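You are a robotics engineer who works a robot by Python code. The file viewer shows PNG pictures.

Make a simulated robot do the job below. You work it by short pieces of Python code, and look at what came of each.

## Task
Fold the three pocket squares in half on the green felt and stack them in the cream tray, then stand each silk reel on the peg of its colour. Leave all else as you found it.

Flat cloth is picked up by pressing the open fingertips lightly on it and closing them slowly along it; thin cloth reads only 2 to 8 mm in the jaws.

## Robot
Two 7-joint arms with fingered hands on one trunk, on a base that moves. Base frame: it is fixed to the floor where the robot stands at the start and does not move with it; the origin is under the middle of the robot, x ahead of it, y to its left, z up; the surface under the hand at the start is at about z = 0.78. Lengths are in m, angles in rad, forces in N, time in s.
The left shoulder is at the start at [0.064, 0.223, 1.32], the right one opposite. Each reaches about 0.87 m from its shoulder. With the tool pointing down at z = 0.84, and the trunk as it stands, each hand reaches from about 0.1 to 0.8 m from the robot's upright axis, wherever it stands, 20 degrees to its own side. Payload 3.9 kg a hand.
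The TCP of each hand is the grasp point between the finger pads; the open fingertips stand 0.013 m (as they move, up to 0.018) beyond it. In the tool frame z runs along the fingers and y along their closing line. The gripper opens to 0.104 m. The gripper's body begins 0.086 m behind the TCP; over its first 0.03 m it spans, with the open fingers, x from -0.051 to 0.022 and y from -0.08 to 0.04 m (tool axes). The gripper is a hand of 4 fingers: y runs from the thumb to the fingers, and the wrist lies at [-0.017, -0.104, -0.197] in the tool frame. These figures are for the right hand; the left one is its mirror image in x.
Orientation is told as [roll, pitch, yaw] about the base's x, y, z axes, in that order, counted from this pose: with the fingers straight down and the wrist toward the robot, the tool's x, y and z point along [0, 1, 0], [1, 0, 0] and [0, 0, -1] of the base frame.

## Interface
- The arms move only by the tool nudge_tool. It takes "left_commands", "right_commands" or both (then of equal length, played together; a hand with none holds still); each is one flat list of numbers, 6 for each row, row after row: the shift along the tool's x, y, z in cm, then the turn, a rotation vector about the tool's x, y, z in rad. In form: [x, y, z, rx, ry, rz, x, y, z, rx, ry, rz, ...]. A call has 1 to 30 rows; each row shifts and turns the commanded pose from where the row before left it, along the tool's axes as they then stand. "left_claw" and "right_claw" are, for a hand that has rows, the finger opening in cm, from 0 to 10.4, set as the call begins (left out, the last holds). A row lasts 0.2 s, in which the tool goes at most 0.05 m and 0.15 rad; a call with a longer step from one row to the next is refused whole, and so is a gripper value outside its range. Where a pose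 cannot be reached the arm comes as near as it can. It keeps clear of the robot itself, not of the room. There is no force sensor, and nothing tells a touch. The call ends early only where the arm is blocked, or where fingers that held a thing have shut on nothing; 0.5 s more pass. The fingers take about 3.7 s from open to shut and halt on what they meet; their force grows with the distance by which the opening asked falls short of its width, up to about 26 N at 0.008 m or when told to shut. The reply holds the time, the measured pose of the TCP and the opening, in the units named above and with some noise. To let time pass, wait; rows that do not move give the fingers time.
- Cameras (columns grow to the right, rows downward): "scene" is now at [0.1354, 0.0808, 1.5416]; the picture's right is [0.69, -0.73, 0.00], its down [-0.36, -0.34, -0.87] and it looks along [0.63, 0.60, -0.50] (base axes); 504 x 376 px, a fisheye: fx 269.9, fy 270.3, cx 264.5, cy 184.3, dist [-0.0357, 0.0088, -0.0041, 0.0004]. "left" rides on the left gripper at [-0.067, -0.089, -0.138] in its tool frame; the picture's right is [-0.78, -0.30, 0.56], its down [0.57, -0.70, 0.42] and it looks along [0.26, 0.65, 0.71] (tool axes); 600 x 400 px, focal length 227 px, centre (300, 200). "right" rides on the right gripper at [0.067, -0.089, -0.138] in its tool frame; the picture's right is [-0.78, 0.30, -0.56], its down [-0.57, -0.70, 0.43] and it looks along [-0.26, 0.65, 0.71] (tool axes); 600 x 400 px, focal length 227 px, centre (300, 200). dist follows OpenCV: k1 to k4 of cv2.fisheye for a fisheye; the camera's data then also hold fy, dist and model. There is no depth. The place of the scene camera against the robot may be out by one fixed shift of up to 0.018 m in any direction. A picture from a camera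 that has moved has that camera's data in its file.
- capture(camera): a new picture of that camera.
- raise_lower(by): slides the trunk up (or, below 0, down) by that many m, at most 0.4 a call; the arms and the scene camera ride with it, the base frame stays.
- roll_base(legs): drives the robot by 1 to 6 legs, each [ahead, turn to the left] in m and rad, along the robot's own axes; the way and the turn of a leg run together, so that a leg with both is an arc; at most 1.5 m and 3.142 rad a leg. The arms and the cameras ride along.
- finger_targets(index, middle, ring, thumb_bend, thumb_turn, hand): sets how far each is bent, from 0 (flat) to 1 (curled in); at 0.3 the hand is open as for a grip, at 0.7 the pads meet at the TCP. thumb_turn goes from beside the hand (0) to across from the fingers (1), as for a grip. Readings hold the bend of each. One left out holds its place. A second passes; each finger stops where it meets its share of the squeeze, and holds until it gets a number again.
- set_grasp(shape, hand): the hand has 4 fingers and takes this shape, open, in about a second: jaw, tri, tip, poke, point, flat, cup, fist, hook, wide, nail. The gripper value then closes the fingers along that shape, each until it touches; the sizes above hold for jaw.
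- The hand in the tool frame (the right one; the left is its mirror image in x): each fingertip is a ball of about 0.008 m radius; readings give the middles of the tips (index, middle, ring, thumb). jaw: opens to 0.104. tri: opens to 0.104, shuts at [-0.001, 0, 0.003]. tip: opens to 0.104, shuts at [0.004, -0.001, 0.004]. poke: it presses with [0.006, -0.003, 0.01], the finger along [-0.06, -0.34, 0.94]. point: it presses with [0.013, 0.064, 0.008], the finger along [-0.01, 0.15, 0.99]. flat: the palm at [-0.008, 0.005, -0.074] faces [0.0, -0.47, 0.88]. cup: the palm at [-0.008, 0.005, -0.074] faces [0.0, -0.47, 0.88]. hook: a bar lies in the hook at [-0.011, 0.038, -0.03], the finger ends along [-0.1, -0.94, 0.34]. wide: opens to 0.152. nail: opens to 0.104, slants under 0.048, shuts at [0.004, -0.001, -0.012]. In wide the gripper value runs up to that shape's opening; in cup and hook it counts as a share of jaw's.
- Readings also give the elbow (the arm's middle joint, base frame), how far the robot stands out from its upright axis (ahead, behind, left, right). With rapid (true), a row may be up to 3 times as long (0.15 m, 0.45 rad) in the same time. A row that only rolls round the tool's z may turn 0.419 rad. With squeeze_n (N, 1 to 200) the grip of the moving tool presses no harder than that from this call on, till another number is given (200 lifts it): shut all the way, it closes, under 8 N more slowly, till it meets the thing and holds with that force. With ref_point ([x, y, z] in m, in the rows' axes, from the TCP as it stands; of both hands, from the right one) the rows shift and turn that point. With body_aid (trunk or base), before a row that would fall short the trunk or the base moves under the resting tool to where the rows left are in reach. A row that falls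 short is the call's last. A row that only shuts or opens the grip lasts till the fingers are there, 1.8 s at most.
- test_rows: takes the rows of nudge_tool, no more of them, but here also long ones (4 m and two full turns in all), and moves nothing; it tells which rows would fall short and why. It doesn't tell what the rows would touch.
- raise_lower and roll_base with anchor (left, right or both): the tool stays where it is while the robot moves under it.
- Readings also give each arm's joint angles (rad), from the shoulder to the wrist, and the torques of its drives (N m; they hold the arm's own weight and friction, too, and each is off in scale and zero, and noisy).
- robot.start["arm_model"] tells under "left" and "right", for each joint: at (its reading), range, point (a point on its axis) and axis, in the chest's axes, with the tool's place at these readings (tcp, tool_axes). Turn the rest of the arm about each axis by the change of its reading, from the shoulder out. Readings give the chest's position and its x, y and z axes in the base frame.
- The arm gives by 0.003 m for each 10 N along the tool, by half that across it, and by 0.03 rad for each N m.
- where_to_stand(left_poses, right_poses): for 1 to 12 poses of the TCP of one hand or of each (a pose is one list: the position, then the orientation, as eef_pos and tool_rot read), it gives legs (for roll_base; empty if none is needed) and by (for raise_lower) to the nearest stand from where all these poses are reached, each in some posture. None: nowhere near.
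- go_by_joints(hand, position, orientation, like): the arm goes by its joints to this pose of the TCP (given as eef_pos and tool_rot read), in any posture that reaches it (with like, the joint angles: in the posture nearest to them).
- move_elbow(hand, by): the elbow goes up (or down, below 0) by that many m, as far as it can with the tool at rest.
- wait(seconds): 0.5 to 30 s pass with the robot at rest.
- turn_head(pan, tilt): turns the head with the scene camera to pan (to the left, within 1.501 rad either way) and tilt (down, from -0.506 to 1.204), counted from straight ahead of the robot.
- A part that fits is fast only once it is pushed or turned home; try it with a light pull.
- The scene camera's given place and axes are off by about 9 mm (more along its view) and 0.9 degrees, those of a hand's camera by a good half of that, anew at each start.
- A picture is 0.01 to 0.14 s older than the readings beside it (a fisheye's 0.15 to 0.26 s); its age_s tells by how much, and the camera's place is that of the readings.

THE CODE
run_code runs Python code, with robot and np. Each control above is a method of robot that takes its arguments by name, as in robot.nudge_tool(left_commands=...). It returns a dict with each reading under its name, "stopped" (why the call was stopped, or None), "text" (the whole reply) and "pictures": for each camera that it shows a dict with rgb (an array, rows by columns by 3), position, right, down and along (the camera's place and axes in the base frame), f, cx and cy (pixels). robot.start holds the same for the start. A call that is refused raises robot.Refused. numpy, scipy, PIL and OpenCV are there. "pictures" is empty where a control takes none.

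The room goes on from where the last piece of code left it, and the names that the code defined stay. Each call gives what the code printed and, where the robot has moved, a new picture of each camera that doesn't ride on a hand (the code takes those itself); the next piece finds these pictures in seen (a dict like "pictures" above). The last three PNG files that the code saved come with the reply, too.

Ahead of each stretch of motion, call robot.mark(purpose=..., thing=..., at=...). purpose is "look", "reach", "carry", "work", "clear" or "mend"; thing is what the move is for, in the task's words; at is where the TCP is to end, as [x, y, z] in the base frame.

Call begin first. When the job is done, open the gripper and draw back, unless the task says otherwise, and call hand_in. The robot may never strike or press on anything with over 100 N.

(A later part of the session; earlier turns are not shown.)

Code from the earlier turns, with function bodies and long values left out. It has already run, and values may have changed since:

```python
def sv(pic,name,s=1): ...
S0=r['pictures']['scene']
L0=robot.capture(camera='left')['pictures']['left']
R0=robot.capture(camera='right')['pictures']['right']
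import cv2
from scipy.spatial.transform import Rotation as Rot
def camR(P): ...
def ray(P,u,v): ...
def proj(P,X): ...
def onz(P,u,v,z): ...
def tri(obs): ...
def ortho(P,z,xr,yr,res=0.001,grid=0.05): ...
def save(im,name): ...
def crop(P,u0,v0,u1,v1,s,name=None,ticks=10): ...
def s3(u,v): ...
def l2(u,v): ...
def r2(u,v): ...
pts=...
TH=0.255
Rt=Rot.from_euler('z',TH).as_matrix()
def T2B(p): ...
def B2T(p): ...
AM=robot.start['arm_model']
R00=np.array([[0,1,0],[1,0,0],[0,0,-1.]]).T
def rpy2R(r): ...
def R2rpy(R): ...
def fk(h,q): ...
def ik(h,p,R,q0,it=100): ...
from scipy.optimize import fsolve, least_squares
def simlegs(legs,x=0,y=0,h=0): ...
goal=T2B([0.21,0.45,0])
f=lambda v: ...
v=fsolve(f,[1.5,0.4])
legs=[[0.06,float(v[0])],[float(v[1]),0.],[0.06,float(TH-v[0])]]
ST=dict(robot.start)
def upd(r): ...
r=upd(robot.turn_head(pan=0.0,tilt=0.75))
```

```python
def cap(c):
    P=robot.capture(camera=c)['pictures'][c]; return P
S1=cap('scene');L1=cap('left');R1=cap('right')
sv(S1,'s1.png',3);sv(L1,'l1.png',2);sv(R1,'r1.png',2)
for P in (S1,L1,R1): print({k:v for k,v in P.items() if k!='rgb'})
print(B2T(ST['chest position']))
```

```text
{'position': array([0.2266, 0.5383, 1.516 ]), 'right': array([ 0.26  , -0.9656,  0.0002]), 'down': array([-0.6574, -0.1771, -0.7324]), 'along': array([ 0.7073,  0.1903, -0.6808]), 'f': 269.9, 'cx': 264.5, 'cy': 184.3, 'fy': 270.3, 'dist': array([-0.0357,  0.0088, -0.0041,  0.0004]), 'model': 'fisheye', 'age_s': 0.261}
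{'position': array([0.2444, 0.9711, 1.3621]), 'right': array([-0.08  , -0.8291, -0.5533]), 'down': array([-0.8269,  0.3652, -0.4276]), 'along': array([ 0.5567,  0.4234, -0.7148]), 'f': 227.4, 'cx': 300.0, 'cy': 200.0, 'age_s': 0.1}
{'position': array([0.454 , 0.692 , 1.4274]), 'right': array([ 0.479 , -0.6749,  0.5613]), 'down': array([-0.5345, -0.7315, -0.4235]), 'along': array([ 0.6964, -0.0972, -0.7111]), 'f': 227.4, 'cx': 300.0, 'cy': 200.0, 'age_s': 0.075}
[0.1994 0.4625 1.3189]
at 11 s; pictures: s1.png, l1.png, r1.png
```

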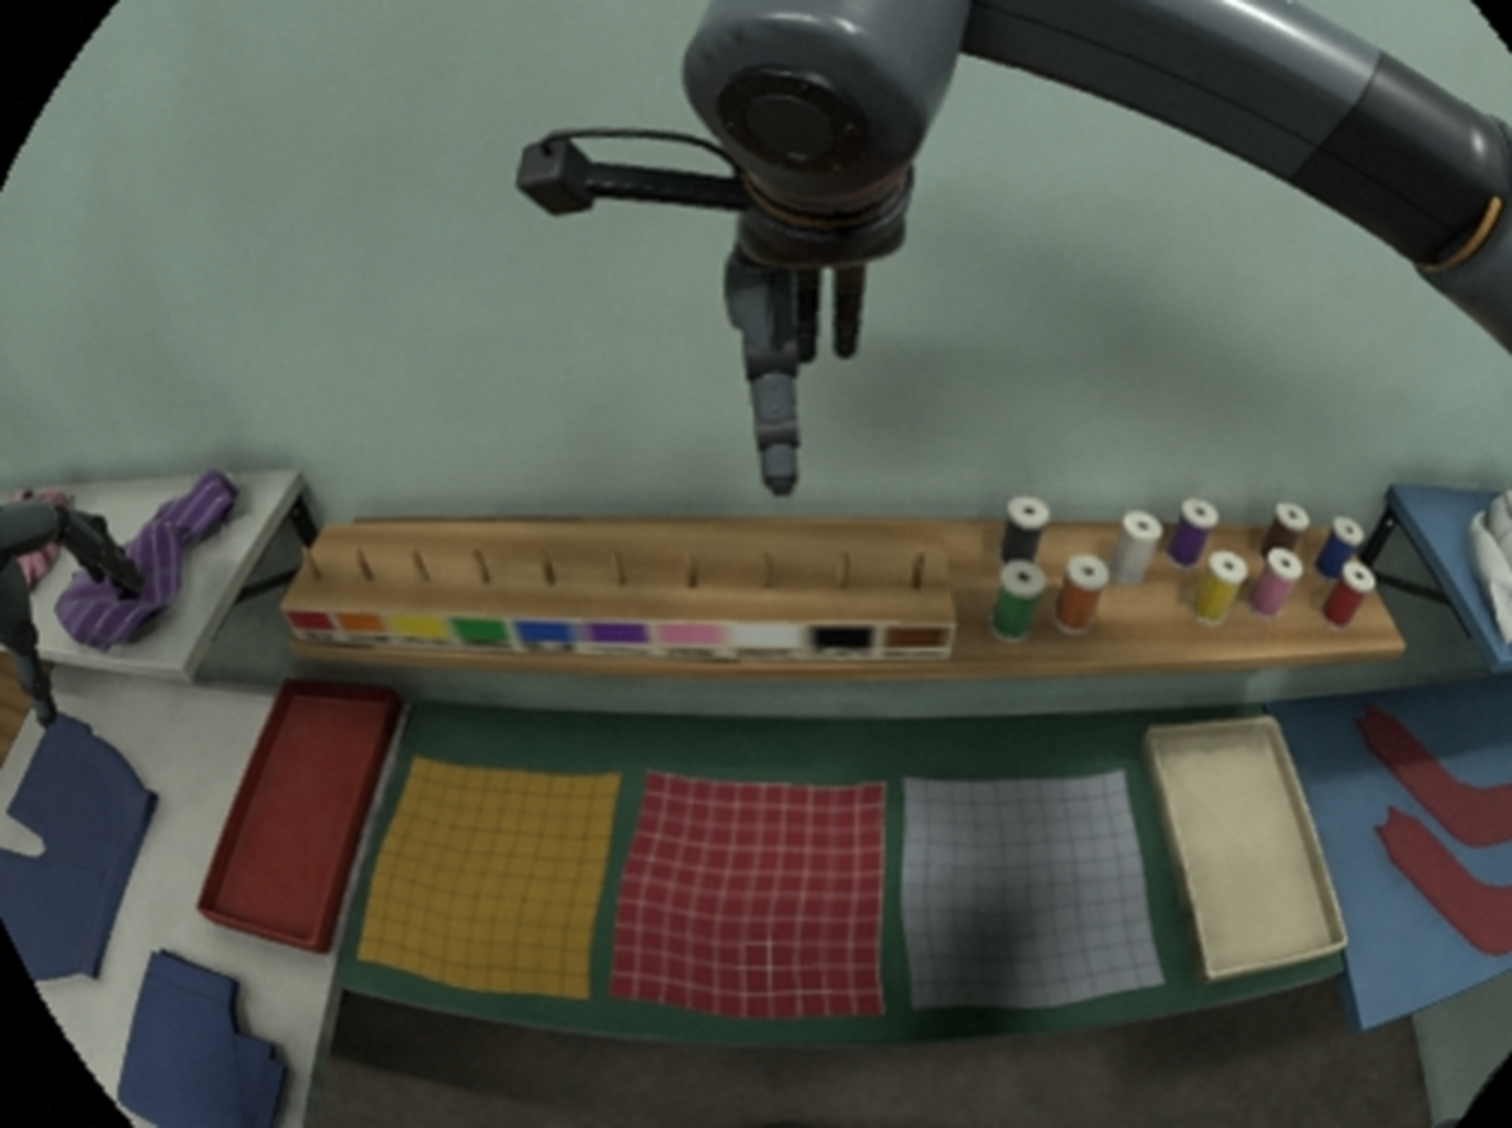

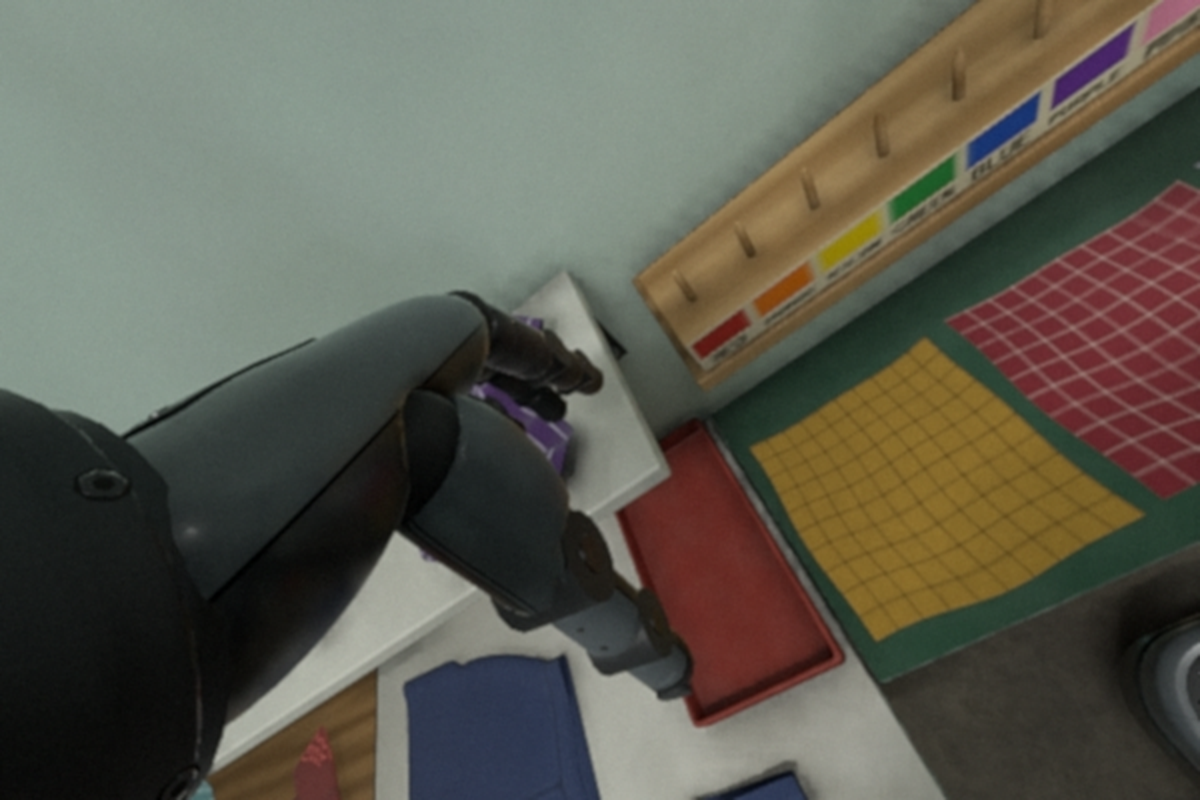

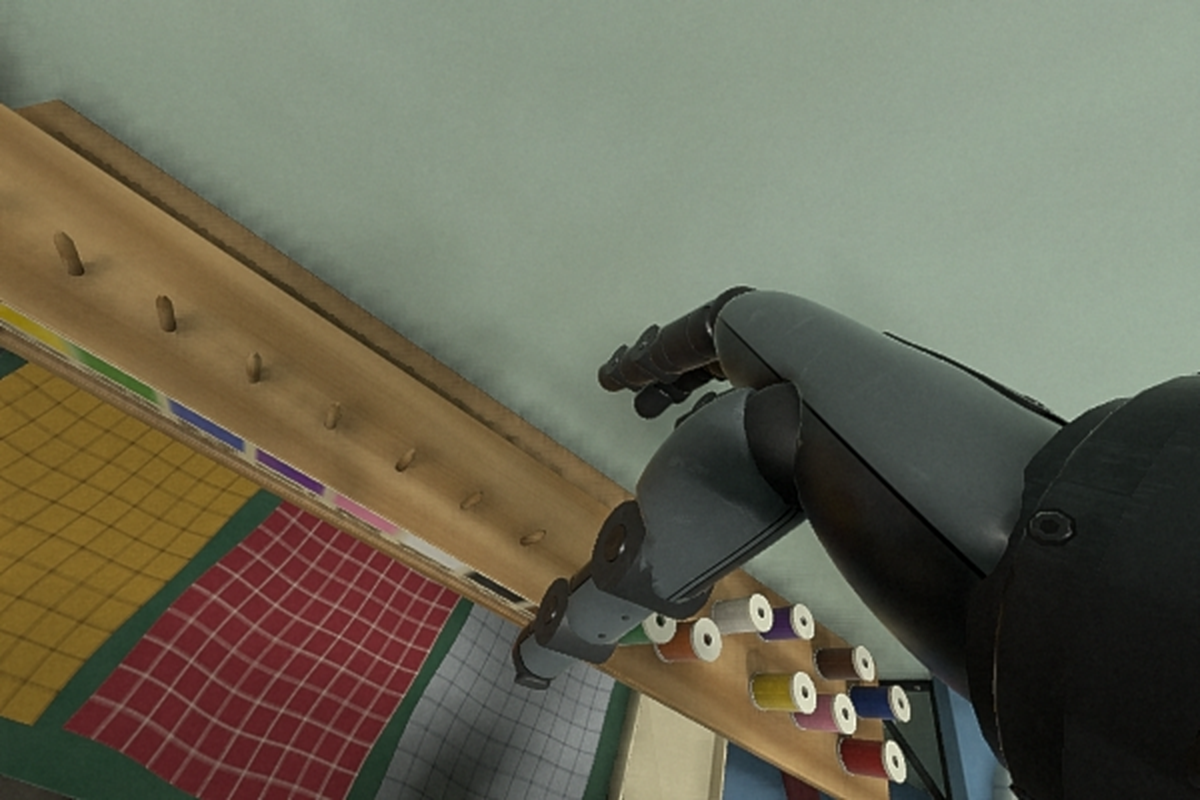

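```python
PICS={'S0':S0,'L0':L0,'R0':R0,'S1':S1,'L1':L1,'R1':R1}
OBS=[]
def ob(pn,name,u,v,s=None):
    if s is None: s=3 if pn[0]=='S' else 2
    OBS.append((pn,name,(u+.5)/s-.5,(v+.5)/s-.5))
for k,o in pts.items():
    if k=='shelf NR' or k.startswith('tray'): continue
    for P,u,v in o:
        pn=[n for n in PICS if PICS[n] is P][0]; OBS.append((pn,k,u,v))
for k,uv in {'grey FR':(1125,770),'grey NR':(1164,986),'grey FL':(902,777),'grey NL':(911,1007),'red FR':(886,782),'red NR':(885,1016),'red NL':(610,997),'red FL':(646,771),'yel FR':(621,772),'yel NR':(588,998),'yel NL':(358,960),'yel FL':(413,757),
 'red':(1358,574),'blue':(1347,529),'brown':(1291,515),'pink':(1283,562),'yellow':(1228,564),'purple':(1198,512),'white':(1141,524),'orange':(1087,570),'green':(1023,576),'black':(1028,511)}.items(): ob('S1',k,*uv)
for k,uv in {'red FL':(655,715),'yel FR':(635,711),'yel NL':(402,743)}.items(): ob('S0',k,*uv)
for k,uv in {'red FL':(945,321),'red NL':(1164,499),'yel FR':(925,337),'yel NR':(1145,514),'yel NL':(876,641),'yel FL':(749,448)}.items(): ob('L1',k,*uv)
for k,uv in {'red NL':(63,728),'yel NR':(33,725),'red':(895,761),'blue':(900,704),'brown':(864,663),'pink':(844,714),'yellow':(804,692),'purple':(803,621),'white':(760,613),'orange':(707,640)}.items(): ob('R1',k,*uv)
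REELS=['red','orange','yellow','green','blue','purple','pink','white','black','brown']
def darkcen(P,u,v,r=3):
    g=P['rgb'].astype(float).mean(2); 
    big=cv2.getRectSubPix(g.astype(np.float32),(15,15),(float(u),float(v)))
    big=cv2.resize(big,None,fx=8,fy=8,interpolation=cv2.INTER_CUBIC)
    c=59.5; yy,xx=np.mgrid[:120,:120]
    m=np.hypot(xx-c,yy-c)<1.2*8
    j=np.argmin(np.where(m,big,999)); y0,x0=divmod(j,120)
    m=np.hypot(xx-x0,yy-y0)<r*8
    mn=big[y0,x0]; w=np.clip((mn+big[m].max())/2-big,0,None)*m
    n,lab=cv2.connectedComponents((w>0).astype(np.uint8)); w=w*(lab==lab[y0,x0])
    return u+((w*xx).sum()/w.sum()-c)/8, v+((w*yy).sum()/w.sum()-c)/8
for i,(pn,k,u,v) in enumerate(OBS):
    if k in REELS:
        u2,v2=darkcen(PICS[pn],u,v,4 if pn[0]=='R' else 2)
        if np.hypot(u2-u,v2-v)<1.2: OBS[i]=(pn,k,u2,v2)
CAL={c:np.zeros(6) for c in 'SLR'}
def corr(P,c,extra=None,cal=None):
    x=(cal or CAL)[c]; R=camR(P); Q=dict(P)
    pos=np.array(P['position'])+R@x[:3]; R=R@Rot.from_rotvec(x[3:]).as_matrix()
    if extra is not None: pos=pos+extra[:3]; R=Rot.from_rotvec(extra[3:]).as_matrix()@R
    Q['position']=pos;Q['right'],Q['down'],Q['along']=R.T
    return Q
def BA(obs,verbose=True,cons=None):
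    names=sorted({o[1] for o in obs}); names=[n for n in names if sum(o[1]==n for o in obs)>=2]
    obs=[o for o in obs if o[1] in names]; pns=sorted({o[0] for o in obs})
    X0=np.array([tri([(corr(PICS[o[0]],o[0][0]),o[2],o[3]) for o in obs if o[1]==n])[0] for n in names])
    by={pn:([names.index(o[1]) for o in obs if o[0]==pn],np.array([o[2:4] for o in obs if o[0]==pn])) for pn in pns}
    def un(x): return {c:x[6*i:6*i+6] for i,c in enumerate('SLR')},x[18:18+6*len(pns)].reshape(-1,6),x[18+6*len(pns):].reshape(-1,3)
    def res(x):
        cal,ex,X=un(x); out=[]
        for j,pn in enumerate(pns):
            idx,uv=by[pn]; out.append(((proj(corr(PICS[pn],pn[0],ex[j],cal),X[idx])-uv)/0.45).ravel())
        for c in 'SLR': out.append(cal[c]/(np.r_[[.010]*3,[.010]*3] if c=='S' else np.r_[[.0035]*3,[.006]*3]))
        out.append((ex/np.r_[[.0015]*3,[.002]*3]).ravel())
        if cons: out.append(cons(dict(zip(names,X))))
        return np.concatenate(out)
    x0=np.r_[CAL['S'],CAL['L'],CAL['R'],np.zeros(6*len(pns)),X0.ravel()]
    s=least_squares(res,x0,loss='soft_l1',f_scale=2,x_scale=0.01)
    cal,ex,X=un(s.x)
    cov=np.linalg.inv(s.jac.T@s.jac); sd=np.sqrt(np.diag(cov)); _,_,Xs=un(sd)
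    if verbose:
        for c in cal: print(c,cal[c])
        for j,pn in enumerate(pns):
            idx,uv=by[pn]; e=np.linalg.norm(proj(corr(PICS[pn],pn[0],ex[j],cal),X[idx])-uv,axis=1); print(pn,ex[j],'rms %.2f max %.2f %s'%(np.sqrt((e**2).mean()),e.max(),names[idx[e.argmax()]]))
        for n,x,d in zip(names,X,Xs): print(n,B2T(x),d)
    return cal,dict(zip(pns,ex)),dict(zip(names,X))
def cons(X):
    z=np.array([X[n][2] for n in X if n[-2:] in('FR','FL','NR','NL') and n[:3] in('gre','red','yel')]); z2=np.array([X[n][2] for n in REELS if n in X])
    return np.r_[(z-z.mean())/0.001,(z2-z2.mean())/0.0005]
cal,EX,XX=BA(OBS,cons=cons); CAL=cal
```

```text
S [-0.0121  0.0031  0.0024 -0.0113 -0.006  -0.0054]
L [ 0.0025 -0.0007 -0.0009  0.0117  0.0005  0.0042]
R [ 0.0005 -0.0008 -0.0004  0.009  -0.0079 -0.003 ]
L0 [-0.0002 -0.0001  0.0004  0.0001 -0.0007 -0.0007] rms 0.43 max 0.75 red
L1 [ 0.0001 -0.0003 -0.0005 -0.0002  0.     -0.0001] rms 0.19 max 0.27 yel NL
R0 [-0.0005  0.      0.0003  0.0007 -0.0002  0.0002] rms 0.17 max 0.29 grey FR
R1 [ 0.0005  0.0002 -0.0001 -0.0001  0.      0.0009] rms 0.20 max 0.35 red NL
S0 [ 0.0001 -0.0002  0.0001  0.0008 -0.0005 -0.0008] rms 0.52 max 1.24 red NR
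S1 [-0.0001  0.0004 -0.0002 -0.0004  0.0013  0.0012] rms 0.41 max 1.02 grey NR
black [0.8174 0.3045 1.1203] [0.0031 0.0028 0.0028]
blue [ 0.8054 -0.0093  1.12  ] [0.0032 0.0029 0.0029]
brown [0.8223 0.0499 1.1199] [0.0032 0.0029 0.0029]
green [0.745  0.3229 1.1202] [0.0028 0.0027 0.0028]
grey FL [0.786  0.3708 0.7784] [0.0035 0.0029 0.0034]
grey FR [0.7846 0.1207 0.7793] [0.0038 0.0029 0.0034]
grey NL [0.5357 0.3732 0.7785] [0.003  0.0026 0.0034]
grey NR [0.5338 0.1242 0.7789] [0.0032 0.0026 0.0033]
orange [0.7519 0.2715 1.1202] [0.0028 0.0027 0.0028]
pink [0.7622 0.0882 1.1202] [0.0029 0.0028 0.0028]
purple [0.8221 0.1492 1.1202] [0.003  0.0028 0.0028]
red [0.7474 0.0121 1.12  ] [0.003  0.0028 0.0028]
red FL [0.7879 0.6391 0.779 ] [0.0035 0.0031 0.0034]
red FR [0.7803 0.3893 0.7791] [0.0037 0.0029 0.0034]
red NL [0.5364 0.6479 0.7781] [0.003  0.0027 0.0033]
red NR [0.5297 0.3996 0.7794] [0.003  0.0026 0.0034]
white [0.8027 0.2106 1.1202] [0.0029 0.0028 0.0028]
yel FL [0.7833 0.9162 0.7784] [0.0036 0.0036 0.0034]
yel FR [0.7836 0.6673 0.779 ] [0.0036 0.0031 0.0034]
yel NL [0.5303 0.9159 0.7786] [0.0032 0.0032 0.0034]
yel NR [0.5323 0.6675 0.7794] [0.003  0.0027 0.0033]
yellow [0.7582 0.1474 1.1203] [0.0028 0.0027 0.0028]
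at 11 s; pictures: none, as the robot has not moved
```

```python
C={pn:corr(PICS[pn],pn[0],EX[pn]) for pn in PICS}
def px(pn,u,v):
    s=3 if pn[0]=='S' else 2
    return (C[pn],(u+.5)/s-.5,(v+.5)/s-.5)
def T(name,*o):
    X,e=tri([px(*q) for q in o]); print(name,B2T(X),e); return B2T(X)
T('shelf NR top',('S0',1225,767),('L0',896,33),('R0',457,335),('S1',1405,644))
T('shelf NR bot',('S0',1222,779),('L0',899,48),('R0',449,343))
T('shelf FR top',('S0',1239,667),('R0',491,233))
T('shelf NL top',('L0',243,748),('L1',699,381),('S1',290,647))
T('shelf FL top',('R1',60,99),('S1',357,518))
T('tray FL',('S0',1041,828),('L0',771,291),('R0',308,328),('S1',1144,726))
T('tray FR',('S0',1181,866),('L0',855,200),('R0',434,378),('S1',1274,716))
T('tray NR',('S0',1118,1084),('L0',1109,264),('R0',359,583),('S1',1346,946))
T('tray NL',('S0',955,1031),('L0',982,398),('R0',176,546),('S1',1208,978))
T('white shelf NR',('L1',669,472),('S1',189,672))
T('white shelf FR',('L1',566,270),('S1',301,473))
T('red tray NR',('L1',845,658),('S1',324,952))
T('blue shelf NL',('R0',503,384),('S0',1284,791))
T('blue shelf FL',('R0',548,218),('S0',1289,631),('S1',1392,485))
T('yellow peg base',('L1',814,205),('R1',77,272),('S1',425,579))
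T('yellow peg top',('L1',806,170),('R1',61,235),('S1',418,551))
T('green peg base',('L1',883,154),('R1',169,328),('S1',486,581))
T('green peg top',('L1',880,117),('R1',163,299),('S1',480,551))
T('blue peg base',('L1',958,97),('R1',255,378),('S1',551,583))
T('blue peg top',('L1',960,52),('R1',254,356),('S1',547,553))
T('brown peg base',('S0',787,574),('S1',917,587))
T('brown peg top',('S0',787,546),('S1',921,554))
T('rack NR top',('S0',794,595),('S1',955,621))
T('rack NR bot',('S0',792,627),('S1',950,657))
def orthoT(P,z,ar,br,res=0.001,grid=0.05):
    Q=dict(P)
    for k in('position','right','down','along'): Q[k]=B2T(P[k])
    return ortho(Q,z,ar,br,res,grid)
save(orthoT(C['S1'],0.779,(0.4,0.92),(-0.2,1.1)),'o.png')
crop(R1,0,90,300,300,5,'c.png',20)
crop(R0,40,0,260,160,6,'c2.png',20);
```

```text
shelf NR top [ 0.7132 -0.063   1.066 ] [0.0011, 0.0006, 0.0011, 0.0014]
shelf NR bot [ 0.71   -0.0621  1.0532] [0.0021, 0.0012, 0.0019]
shelf FR top [ 0.8447 -0.0595  1.0852] [0.0021, 0.0021]
shelf NL top [0.7065 0.8998 1.066 ] [0.0022, 0.0004, 0.0021]
shelf FL top [0.866  0.9017 1.0653] [0.0012, 0.0012]
tray FL [0.8255 0.0908 0.8   ] [0.0029, 0.0034, 0.0006, 0.0033]
tray FR [ 0.8247 -0.088   0.8053] [0.0025, 0.0006, 0.0025, 0.0013]
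tray NR [ 0.5249 -0.0885  0.8028] [0.0021, 0.0033, 0.0011, 0.0003]
tray NL [0.5247 0.0879 0.7974] [0.0017, 0.0033, 0.0011, 0.0026]
white shelf NR [0.627  0.9418 1.1159] [0.0035, 0.0035]
white shelf FR [0.865  0.9445 1.1221] [0.0005, 0.0005]
red tray NR [0.527  0.9502 0.7899] [0.0, 0.0]
blue shelf NL [ 0.6476 -0.1058  1.1122] [0.0003, 0.0003]
blue shelf FL [ 0.8649 -0.103   1.1279] [0.0003, 0.0003, 0.0005]
yellow peg base [0.7455 0.7626 1.1079] [0.0004, 0.0002, 0.0004]
yellow peg top [0.7457 0.7608 1.1376] [0.0003, 0.002, 0.0019]
green peg base [0.7456 0.7108 1.1073] [0.0006, 0.0004, 0.0003]
green peg top [0.7463 0.7095 1.1359] [0.0017, 0.0019, 0.0021]
blue peg base [0.7463 0.6586 1.1069] [0.0007, 0.0009, 0.0005]
blue peg top [0.7461 0.6572 1.1362] [0.0005, 0.0017, 0.0016]
brown peg base [0.7446 0.3976 1.1098] [0.0001, 0.0001]
brown peg top [0.7453 0.3981 1.1413] [0.0005, 0.0005]
rack NR top [0.7152 0.3736 1.1084] [0.0009, 0.0009]
rack NR bot [0.7108 0.3729 1.0742] [0.0002, 0.0002]
at 11 s; pictures: o.png, c.png, c2.png
```

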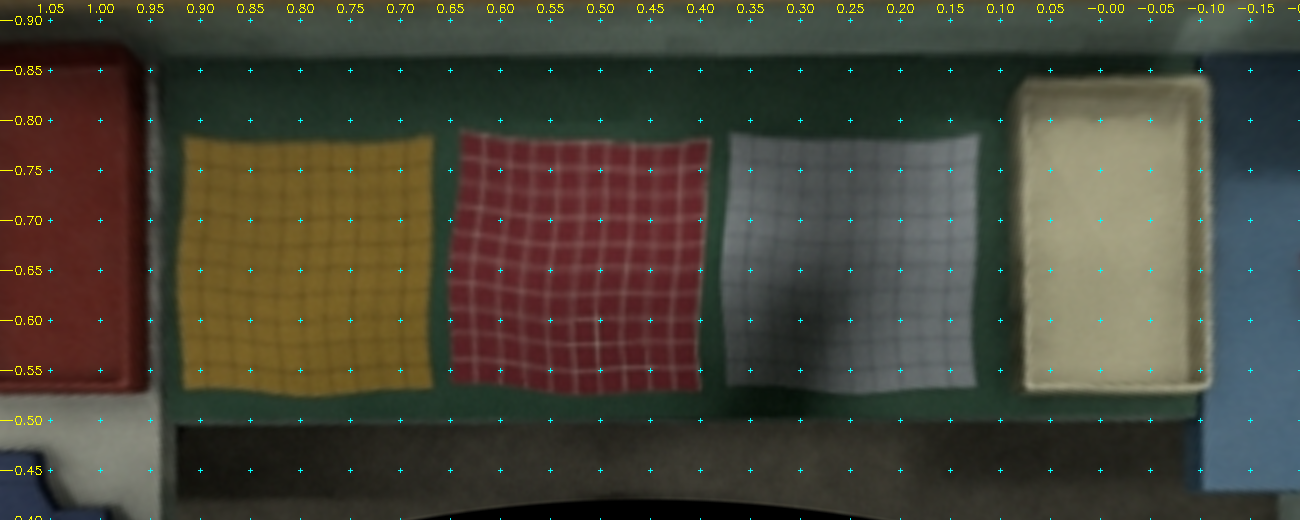

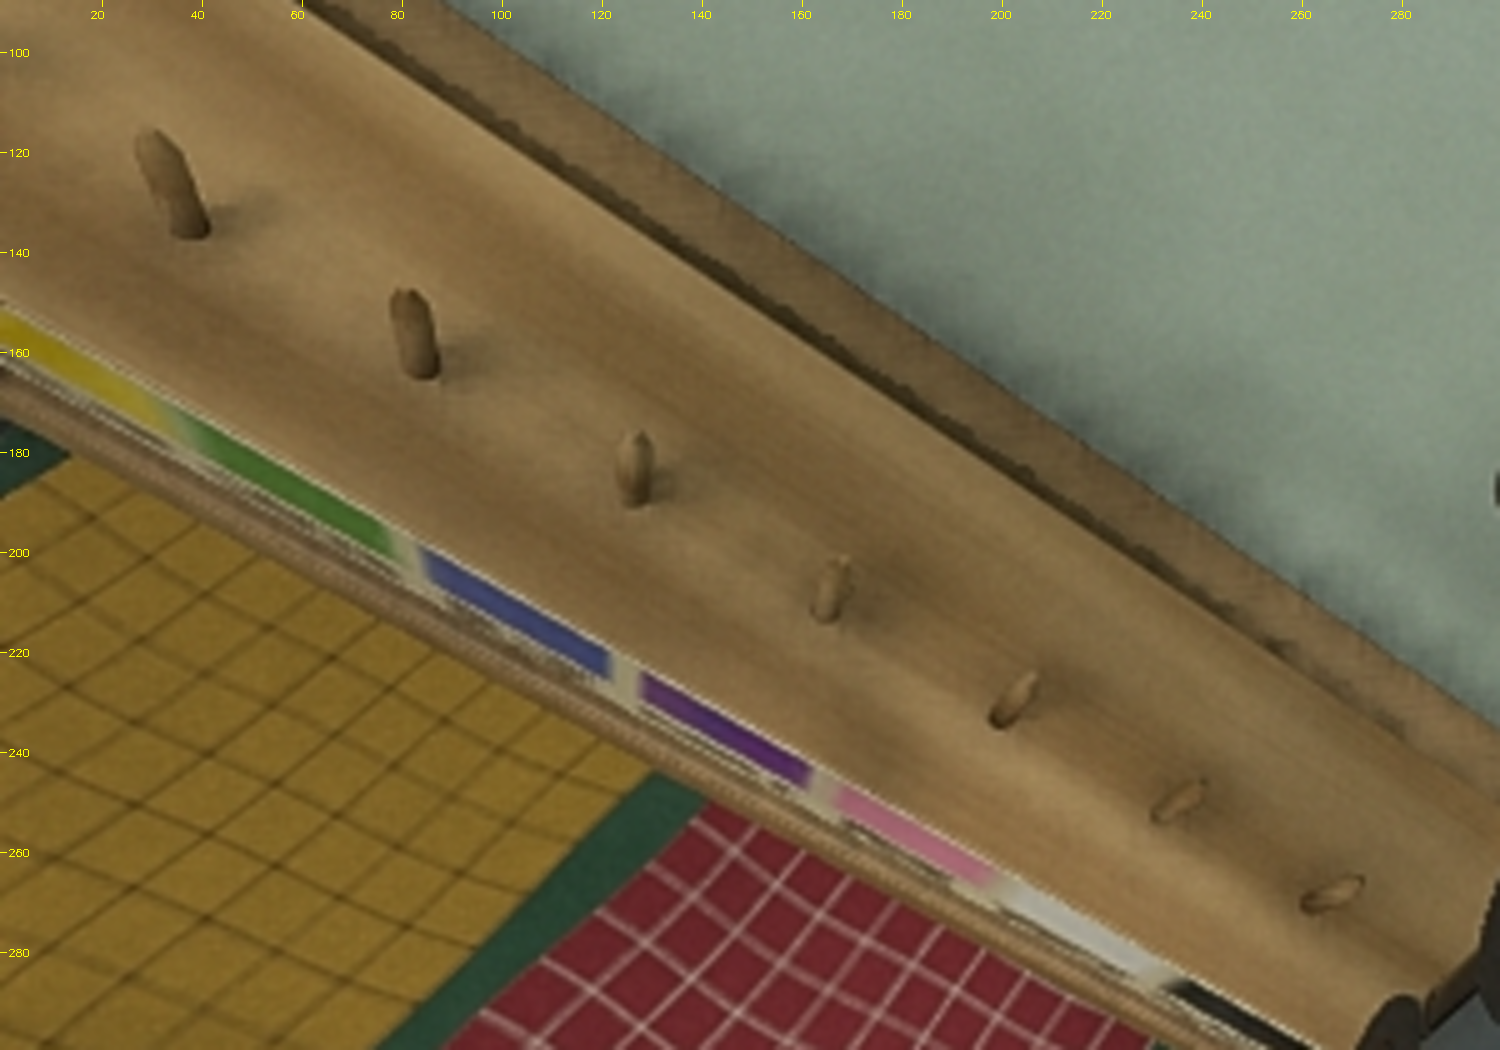

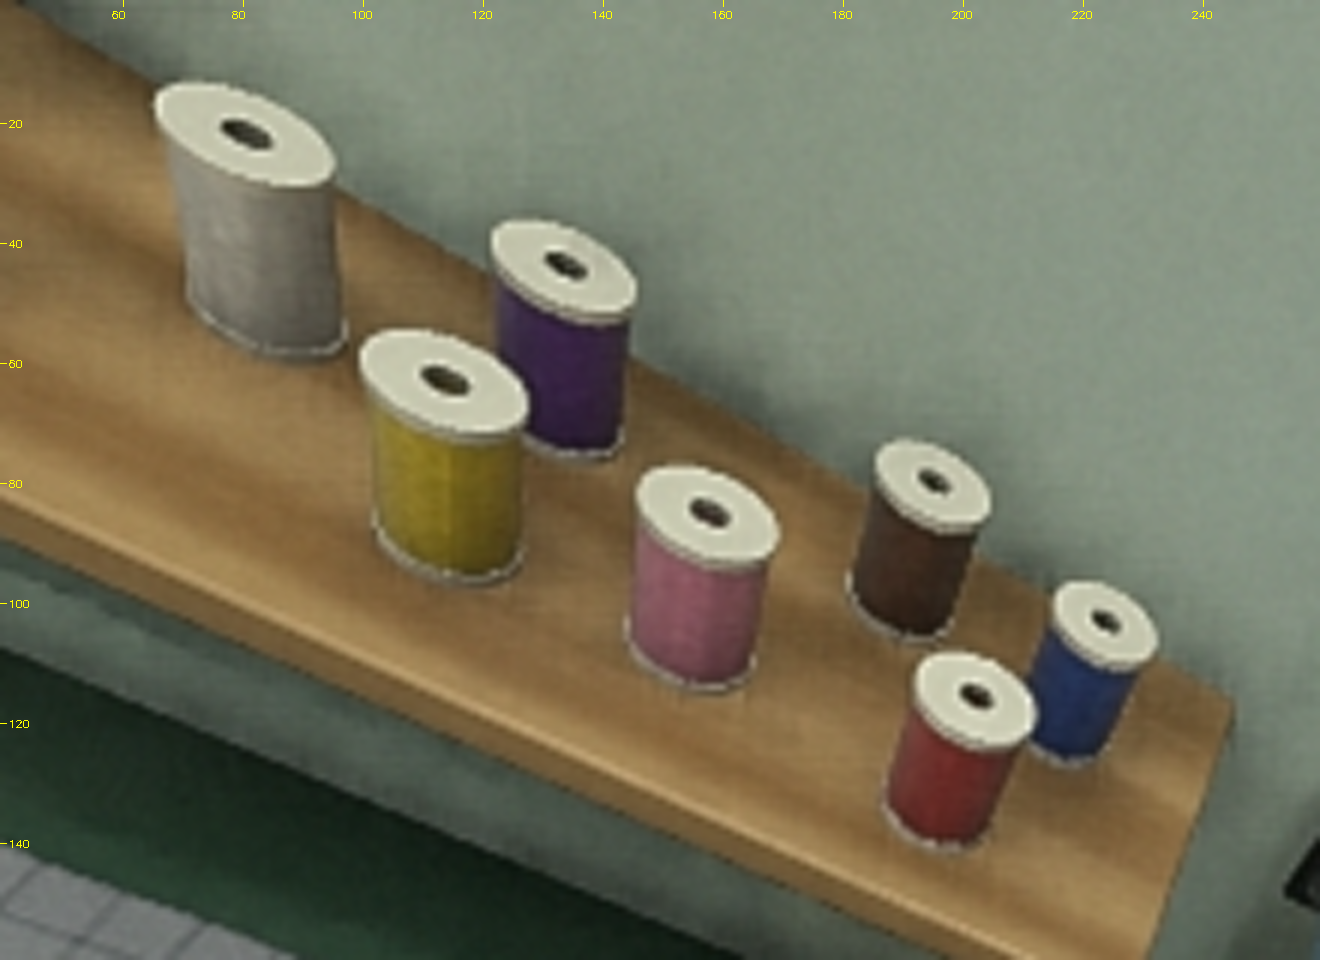

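```python
from scipy.interpolate import PchipInterpolator
from scipy.spatial.transform import Slerp
D=np.deg2rad
def ori(yaw,tilt=0,lean=0):
    # table-frame orientation (deg): tilt = wrist toward the robot, lean = wrist toward the left
    return Rot.from_euler('y',-D(tilt)).as_matrix()@Rot.from_euler('x',-D(lean)).as_matrix()@Rot.from_euler('z',D(yaw)).as_matrix()@R00
def meas(h): return B2T(ST[h+'_eef_pos']), Rt.T@rpy2R(ST[h+'_tool_rot'])
CMD={h:meas(h) for h in('left','right')}
def path(start,wps,n=None,v=0.04,w=0.12,ease=True):
    P=[np.array(start[0],float)];Rs=[start[1]]
    for p,R in wps: P.append(np.array(p,float)); Rs.append(Rs[-1] if R is None else R)
    P=np.array(P); RR=Rot.from_matrix(np.array(Rs))
    seg=np.maximum(np.linalg.norm(np.diff(P,axis=0),axis=1)/v,(RR[:-1].inv()*RR[1:]).magnitude()/w)+1e-6
    s=np.r_[0,np.cumsum(seg)]
    f=PchipInterpolator(s,P); g=Slerp(s,RR)
    if n is None: n=max(1,int(np.ceil(s[-1]))+(2 if ease and s[-1]>2 else 0))
    while True:
        wv=np.ones(n)
        if ease and n>=5: wv[0]=wv[-1]=0.35; wv[1]=wv[-2]=0.75
        t=np.clip(np.cumsum(wv)/wv.sum()*s[-1],0,s[-1])
        out=list(zip(f(t),g(t).as_matrix()))
        rw=torows(start,out)
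        if np.linalg.norm(rw[:,:3],axis=1).max()<4.95 and np.linalg.norm(rw[:,3:],axis=1).max()<0.148: return out
        n+=1
def torows(start,poses):
    p,R=start; rows=[]
    for p2,R2 in poses:
        rows.append(np.r_[100*R.T@(p2-p),Rot.from_matrix(R.T@R2).as_rotvec()]); p,R=p2,R2
    return np.array(rows)
BOX={'shelf':([.707,-.063,1.046],[.87,.90,1.066]),'rack':([.713,.373,1.066],[.84,.893,1.108]),'wall':([.866,-2,0],[1,3,3]),
'wshelf':([.625,.942,1.098],[.87,2,1.122]),'bshelf':([.645,-1,1.098],[.87,-.103,1.128]),'wbrk':([.70,.95,.97],[.87,.99,1.1]),'bbrk':([.70,-.15,.97],[.87,-.11,1.1]),
'wtable':([.25,.935,.7],[.87,2,.80]),'btable':([.42,-1,.7],[.87,-.095,.79]),'bcloth':([.65,-.4,1.12],[.87,-.125,1.19]),'wcloth':([.63,.99,1.12],[.87,1.3,1.17])}
def chest(): return B2T(ST['chest position']), Rt.T@np.array(ST['chest axes']).T
def spheres(h,p,R,elbow=None):
    m=1 if h=='right' else -1
    S=[([-0.017,-0.104,-0.197],.043,'wrist'),([-0.017,-0.071,-0.153],.036,'flange'),([0.067,-0.089,-0.138],.022,'cam'),([-0.015,-0.04,-0.112],.034,'palm'),([-0.03,0.0,-0.10],.022,'palm2'),([0.003,0.0,-0.10],.022,'palm2'),([-0.038,0.028,-0.075],.014,'kn'),([0.012,0.028,-0.075],.014,'kn'),([0,-0.045,-0.065],.022,'thumbbase')]
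    out=[(p+R@(np.array(c)*[m,1,1]),r,n) for c,r,n in S]
    if elbow is not None:
        w=out[0][0]
        for t in np.linspace(.15,1,7): out.append((w+(elbow-w)*t,.04+.015*t,'fore'))
    return out
def clear(h,poses,dz=0,quiet=False,q=None):
    cp,cR=chest(); cp=cp+[0,0,dz]; q=np.array(ST[h+'_joint angles']) if q is None else q; worst=(9,); we=0
    for i,(p,R) in enumerate(poses):
        q,e=ik(h,cR.T@(p-cp),cR.T@R,q); we=max(we,e)
        el=cp+cR@fk(h,q)[2][3]
        for c,r,n in spheres(h,p,R,el):
            for bn,(lo,hi) in BOX.items():
                d=np.linalg.norm(np.maximum(0,np.maximum(np.array(lo)-c,c-np.array(hi))))-r
                if d<worst[0]: worst=(round(float(d),3),i,n,bn)
    if not quiet: print(h,'clear',worst,'ik err %.4f'%we,'q',q.round(2),'elbow',el.round(3))
    return worst,we,q
def mkargs(left,right):
    n=max(len(x) for x in(left,right) if x is not None); a={}
    for h,ps in(('left',left),('right',right)):
        if ps is not None:
            ps=list(ps)+[ps[-1]]*(n-len(ps))
            a[h+'_commands']=[round(float(x),5) for x in torows(CMD[h],ps).ravel()]
    return a
def test(left=None,right=None):
    print(robot.test_rows(**mkargs(left,right))['text'])
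def show(h):
    p,R=meas(h); e=Rot.from_matrix(CMD[h][1].T@R).as_rotvec()
    print(h,'t',ST['time'],'pos',p,'err',(p-CMD[h][0]).round(4),'rot',e.round(3),'w',ST[h+'_grip_width'],'tq',ST[h+'_joint torques'])
def go(left=None,right=None,lc=None,rc=None,quiet=False,**kw):
    a=mkargs(left,right)
    if lc is not None: a['left_claw']=lc
    if rc is not None: a['right_claw']=rc
    r=upd(robot.nudge_tool(**a,**kw))
    for h,ps in(('left',left),('right',right)):
        if ps is not None:
            CMD[h]=ps[-1]
            if r.get('stopped'): print(r['text']); CMD[h]=meas(h)
            if not quiet: show(h)
    return r
def mark(purpose,thing,p): robot.mark(purpose=purpose,thing=thing,at=[round(float(x),4) for x in T2B(p)])
OL=ori(-86,10); OR=ori(86,10)
pl=path(CMD['left'],[([0.56,0.6,1.16],ori(-45,5)),([0.60,0.24,1.10],OL)],n=22)
pr=path(CMD['right'],[([0.58,0.2,1.24],ori(20,0)),([0.52,-0.08,1.16],ori(40,0))],n=len(pl))
_,_,ql=clear('left',pl);_,_,qr=clear('right',pr); test(pl,pr)
pl2=path((pl[-1][0]-[0,0,.2],OL),[([0.656,0.16,0.80],OL),([0.656,0.25,0.89],OL),([0.656,0.35,0.80],OL),([0.656,0.70,0.80],OL),([0.656,0.8,0.89],OL),([0.656,0.9,0.80],OL)])
clear('left',pl2[:3],-.2,q=ql);clear('left',pl2[:12],-.2,q=ql);clear('left',pl2,-.2,q=ql)
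pr2=path((pr[-1][0]-[0,0,.2],pr[-1][1]),[([0.656,0.27,0.80],OR),([0.656,0.82,0.80],OR),([0.656,0.8,0.93],OR),([0.656,0.05,0.93],OR),([0.67,-0.04,0.82],OR)])
clear('right',pr2[:26],-.2,q=qr);clear('right',pr2,-.2,q=qr);
```

```text
left clear (0.118, 0, 'kn', 'wcloth') ik err 0.2012 q [-1.1   2.52  1.27  2.46  1.4  -0.26  0.28] elbow [0.427 0.864 1.47 ]
right clear (0.087, 21, 'kn', 'bcloth') ik err 0.1596 q [ 0.03  2.52 -0.92  1.68 -2.81 -1.08 -1.85] elbow [0.287 0.051 1.54 ]
left hand would fall short: row 4, 5, 6, 7, 8, 9, 10, 20, 21, 22 (row 4: joint 4 at its end (1 is at the shoulder); short by 0.033 m and 0.07 rad; another posture of the arm reaches the last pose; with body_aid the robot looks for a place from which the rows are in reach)
right hand would fall short: row 13, 14, 15, 16, 17, 18, 19, 20, 21, 22 (row 13: joint 7 at its end (1 is at the shoulder); short by 0.03 m and 0.035 rad; another posture of the arm reaches the last pose; with body_aid the robot looks for a place from which the rows are in reach)
left fingertips at the last pose, as now bent (base frame): [[0.528, 0.323, 1.096], [0.549, 0.33, 1.099], [0.571, 0.337, 1.107], [0.501, 0.44, 1.098]]
right fingertips at the last pose, as now bent (base frame): [[0.547, 0.109, 1.157], [0.567, 0.097, 1.156], [0.586, 0.083, 1.16], [0.488, 0.005, 1.159]]
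left clear (0.052, 2, 'wrist', 'shelf') ik err 0.2965 q [-1.1   2.52  1.07  2.46  0.82 -0.14  0.7 ] elbow [0.428 0.867 1.265]
left clear (0.03, 7, 'flange', 'shelf') ik err 0.3207 q [-1.1   2.52  0.93  2.42  1.03 -0.14  0.37] elbow [0.428 0.87  1.262]
left clear (-0.018, 25, 'wrist', 'wshelf') ik err 0.3207 q [-1.1   2.15  0.58  1.65  2.81 -0.86 -1.98] elbow [0.343 0.939 1.23 ]
right clear (0.048, 25, 'wrist', 'shelf') ik err 0.3602 q [-1.1   2.52  1.09  2.26 -1.79 -0.02 -2.95] elbow [0.434 0.061 1.266]
right clear (-0.03, 54, 'wrist', 'bshelf') ik err 0.3755 q [-1.1   2.52  0.15  1.24 -2.8  -1.14 -2.43] elbow [0.425 0.042 1.249]
at 11 s; pictures: scene
```

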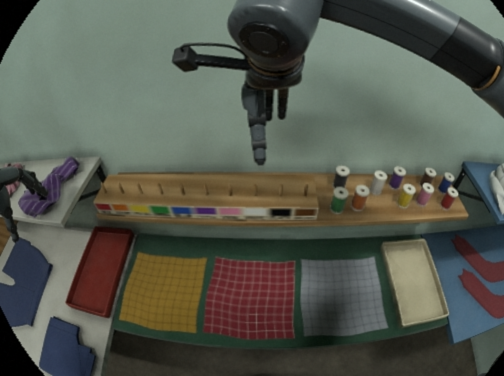

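```python
def ik2(h,p,R,q0,wreg=0.003):
    lo,hi=np.array(AM[h]['range']).T; q0=np.clip(q0,lo+.02,hi-.02); mid=(lo+hi)/2; half=(hi-lo)/2
    def res(q):
        t,Rc,P,A=fk(h,q); u=(q-mid)/half
        return np.r_[t-p,0.3*Rot.from_matrix(Rc@R.T).as_rotvec(),wreg*(q-q0),0.01*np.clip(abs(u)-0.8,0,1)]
    s=least_squares(res,q0,bounds=(lo+.01,hi-.01),max_nfev=40)
    return s.x,np.linalg.norm(s.fun[:6])
def ik(h,p,R,q0,it=60):
    q=np.array(q0,float); lo,hi=np.array(AM[h]['range']).T; mid=(lo+hi)/2; half=(hi-lo)/2
    for k in range(it):
        t,Rc,P,A=fk(h,q); e=np.r_[p-t,0.3*Rot.from_matrix(R@Rc.T).as_rotvec()]
        if np.linalg.norm(e)<3e-4 and k>2: break
        J=np.vstack([np.cross(A,t-P).T,0.3*A.T]); u=(q-mid)/half
        w=1/(1+4*np.clip(abs(u)-0.75,0,1)/0.25); Jw=J*w
        Ji=w[:,None]*(Jw.T@np.linalg.inv(Jw@Jw.T+5e-4*np.eye(6)))
        g=-np.sign(u)*np.clip(abs(u)-0.7,0,1)*0.5*(k<4)
        dq=Ji@e+(np.eye(7)-np.linalg.pinv(J)@J)@g
        q=np.clip(q+dq*min(1,0.2/max(1e-9,abs(dq).max())),lo+.03,hi-.03)
    return q,np.linalg.norm(e)
rng=np.random.default_rng(0)
def sols(h,p,R,dz=0,N=14):
    cp,cR=chest(); cp=cp+[0,0,dz]; lo,hi=np.array(AM[h]['range']).T; out=[]
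    for i in range(N):
        q,e=ik(h,cR.T@(np.array(p)-cp),cR.T@R,np.array(ST[h+'_joint angles']) if i==0 else rng.uniform(lo,hi)*.7+.15*(lo+hi))
        if e<2e-3: out.append((round(float(np.minimum(q-lo,hi-q).min()),2),q.round(2),(cp+cR@fk(h,q)[2][3]).round(2),i==0))
    print(h,p); 
    for o in sorted(out,key=lambda o:-o[0]-10*o[3])[:5]: print('   ',*o)
for b in (0.16,0.5,0.9): sols('left',[0.656,b,0.8],OL,-.2)
for b in (-0.04,0.27,0.82): sols('right',[0.656,b,0.8],OR,-.2)
sols('right',[0.76,0.05,1.11],ori(0,20));sols('right',[0.745,0.6,1.16],ori(30,20))
```

```text
left [0.656, 0.16, 0.8]
    0.33 [ 1.04 -0.07 -1.18  1.35  0.78 -1.   -0.04] [0.52 0.6  0.97] True
    0.43 [ 1.26  0.03 -1.4   1.38  0.96 -0.82  0.14] [0.55 0.61 1.03] False
    0.25 [ 1.7   0.02 -1.82  1.02 -1.14  0.43  2.75] [0.56 0.57 1.13] False
    0.21 [ 0.86 -0.19 -1.01  1.31  0.61 -1.12 -0.21] [0.48 0.58 0.94] False
    0.18 [ 1.47  0.03 -1.49  1.01 -1.6   0.64  2.82] [0.56 0.59 1.08] False
left [0.656, 0.5, 0.8]
    0.31 [ 0.33  0.65 -0.63  2.2   0.96 -1.28 -0.54] [0.39 0.84 0.9 ] True
    0.36 [ 0.15  0.17 -0.41  2.15  0.68 -1.64 -0.83] [0.34 0.72 0.84] False
    0.33 [ 0.26  0.5  -0.54  2.19  0.88 -1.41 -0.63] [0.37 0.81 0.87] False
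    0.29 [ 1.66  1.11 -2.1   2.22  0.94 -0.21  0.25] [0.51 0.86 1.2 ] False
    0.28 [ 0.66  1.01 -0.98  2.23  1.12 -0.91 -0.33] [0.44 0.9  1.  ] False
left [0.656, 0.9, 0.8]
    0.34 [-0.    0.89  0.28  1.74  1.56 -1.67 -1.47] [0.29 0.92 0.94] True
    0.89 [ 0.4   1.68 -0.98  1.46 -0.55  1.05  1.  ] [0.32 0.97 1.14] False
    0.86 [ 0.11  1.55 -0.55  1.41 -0.76  1.14  1.11] [0.31 0.97 1.1 ] False
    0.74 [ 0.01  1.38 -0.26  1.37 -1.01  1.27  1.21] [0.3  0.97 1.06] False
    0.31 [ 0.04  0.87  0.29  1.34 -1.65  1.69  1.31] [0.31 0.91 0.94] False
right [0.656, -0.04, 0.8]
    0.86 [ 0.77  1.7  -1.5   1.27 -0.34  1.15  0.78] [ 0.34 -0.04  1.16] False
    0.85 [ 0.94  1.71 -1.71  1.29 -0.29  1.13  0.75] [ 0.35 -0.04  1.16] False
    0.84 [ 0.63  1.69 -1.32  1.26 -0.39  1.16  0.81] [ 0.34 -0.04  1.15] False
    0.76 [ 0.23  1.58 -0.74  1.2  -0.62  1.24  0.93] [ 0.32 -0.05  1.11] False
    0.66 [ 0.08  1.44 -0.39  1.15 -0.87  1.35  1.02] [ 0.31 -0.04  1.07] False
right [0.656, 0.27, 0.8]
    0.66 [ 0.17  1.12 -0.36  1.85 -1.51  1.09  1.91] [ 0.34 -0.01  0.99] False
    0.65 [ 0.25  1.24 -0.51  1.86 -1.4   0.97  1.89] [ 0.35 -0.02  1.02] False
    0.62 [ 0.56  1.46 -0.96  1.89 -1.13  0.74  1.79] [ 0.37 -0.03  1.09] False
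    0.61 [ 0.61  1.48 -1.03  1.9  -1.1   0.71  1.77] [ 0.37 -0.03  1.1 ] False
    0.3 [ 0.03  0.75 -0.15  2.22  1.24 -1.43 -0.92] [0.31 0.05 0.9 ] False
right [0.656, 0.82, 0.8]
    0.27 [ 1.54 -0.13 -1.59  1.13  1.24 -0.62  0.2 ] [0.54 0.39 1.09] False
    0.26 [ 1.44 -0.14 -1.49  1.12  1.14 -0.7   0.15] [0.54 0.38 1.06] False
    0.19 [ 1.94 -0.21 -1.98  1.13  1.78 -0.27  0.25] [0.52 0.43 1.17] False
    0.19 [ 1.82 -0.21 -2.1   0.8  -0.49  0.37  2.44] [0.53 0.42 1.14] False
    0.16 [ 1.15 -0.25 -1.18  1.07  0.84 -0.92 -0.06] [0.51 0.39 1.  ] False
right [0.76, 0.05, 1.11]
    0.55 [ 1.01  1.95 -1.36  1.9  -1.94  0.22 -2.45] [ 0.3  -0.03  1.42] True
    0.55 [ 0.3   1.96 -0.64  1.87 -1.89  0.21 -2.45] [ 0.3  -0.03  1.42] False
    0.47 [ 0.56  1.97 -1.13  2.04 -0.14 -0.23  2.  ] [ 0.29 -0.03  1.42] False
    0.45 [ 1.23  1.97 -1.81  2.06 -0.1  -0.24  1.89] [ 0.29 -0.04  1.41] False
    0.43 [-0.46  1.67  0.05  2.09  0.45 -0.42  1.24] [ 0.27 -0.05  1.35] False
right [0.745, 0.6, 1.16]
    0.52 [ 1.66  0.62 -1.36  1.75 -2.34  1.14 -2.  ] [0.57 0.2  1.39] True
    0.57 [ 1.76  0.62 -1.46  1.75 -2.29  1.08 -1.93] [0.57 0.21 1.41] False
    0.57 [ 1.11  0.43 -1.15  1.94  0.31 -1.42  1.04] [0.55 0.2  1.22] False
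    0.56 [ 1.2   0.48 -1.22  1.95  0.36 -1.38  1.12] [0.56 0.19 1.25] False
    0.55 [ 1.01  0.35 -1.06  1.92  0.23 -1.46  0.92] [0.54 0.21 1.19] False
at 11 s; pictures: none, as the robot has not moved
```

```python
cp,cR=chest()
RR=([0.52,-0.06,1.15],ori(50,5))
for q0 in ([0.1,0.75,-0.15,2.2,1.24,-1.43,-0.4],[0.1,1.0,0.3,2.0,1.24,-1.43,-0.4]):
    qg,e=ik('right',cR.T@(np.array(RR[0])-cp),cR.T@RR[1],q0); print(qg,e,cp+cR@fk('right',qg)[2][3])
qs=np.array(ST['right_joint angles'])
for t in np.linspace(0,1,11):
    p,R,P,A=fk('right',qs+(qg-qs)*t); print(round(t,1),cp+cR@p,(cR@R)[:,2],cp+cR@P[3])
pl=path(CMD['left'],[([0.60,0.80,1.13],ori(-15,4)),([0.61,0.52,1.085],ori(-52,8)),([0.61,0.24,1.08],OL)],n=24)
clear('left',pl); test(pl)
```

```text
[-0.5235  0.935   1.0205  2.0273  1.8275 -1.7108 -0.9103] 9.654409244841534e-06 [ 0.1666 -0.0016  1.1908]
[-0.5365  0.9421  1.0217  2.0269  1.8355 -1.6995 -0.913 ] 0.00015212292478572413 [ 0.1645 -0.0023  1.1938]
0.0 [0.7036 0.4868 1.2884] [ 0.0032 -0.0038 -1.    ] [0.5402 0.1361 1.4423]
0.1 [0.6284 0.572  1.3275] [-0.3654  0.5183 -0.7733] [0.5459 0.1151 1.3885]
0.2 [0.5982 0.588  1.4493] [-0.5565  0.8143 -0.1651] [0.5388 0.0932 1.3351]
0.3 [0.6411 0.5113 1.58  ] [-0.4104  0.7488  0.5204] [0.519  0.0713 1.2846]
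0.4 [0.7329 0.3588 1.6434] [-0.0017  0.3696  0.9292] [0.4873 0.0506 1.2396]
0.5 [0.8206 0.1785 1.6064] [ 0.4454 -0.1222  0.887 ] [0.4451 0.032  1.2025]
0.6 [0.8588 0.0238 1.4903] [ 0.7293 -0.4968  0.4704] [0.3944 0.0165 1.1756]
0.7 [ 0.8327 -0.0722  1.3474] [ 0.7784 -0.6207 -0.0938] [0.3378 0.0048 1.1606]
0.8 [ 0.7537 -0.1054  1.2285] [ 0.6367 -0.5023 -0.5851] [ 0.2784 -0.0024  1.1585]
0.9 [ 0.6433 -0.0932  1.1616] [ 0.3858 -0.2507 -0.8878] [ 0.2195 -0.0048  1.1697]
1.0 [ 0.5198 -0.0599  1.15  ] [ 0.0871 -0.0001 -0.9962] [ 0.1645 -0.0023  1.1938]
left clear (0.074, 16, 'kn', 'rack') ik err 0.3289 q [-1.12  2.54  1.24  2.2   0.84 -0.39  0.92] elbow [0.433 0.861 1.467]
left hand would fall short: row 5, 6, 7, 8, 9, 10, 20, 21, 22, 23, 24 (row 5: joint 1, 4 at its end (1 is at the shoulder); short by 0.012 m and 0.017 rad; another posture of the arm reaches the last pose; with body_aid the robot looks for a place from which the rows are in reach)
left fingertips at the last pose, as now bent (base frame): [[0.538, 0.326, 1.076], [0.56, 0.333, 1.079], [0.581, 0.34, 1.087], [0.511, 0.443, 1.078]]
at 11 s; pictures: scene
```

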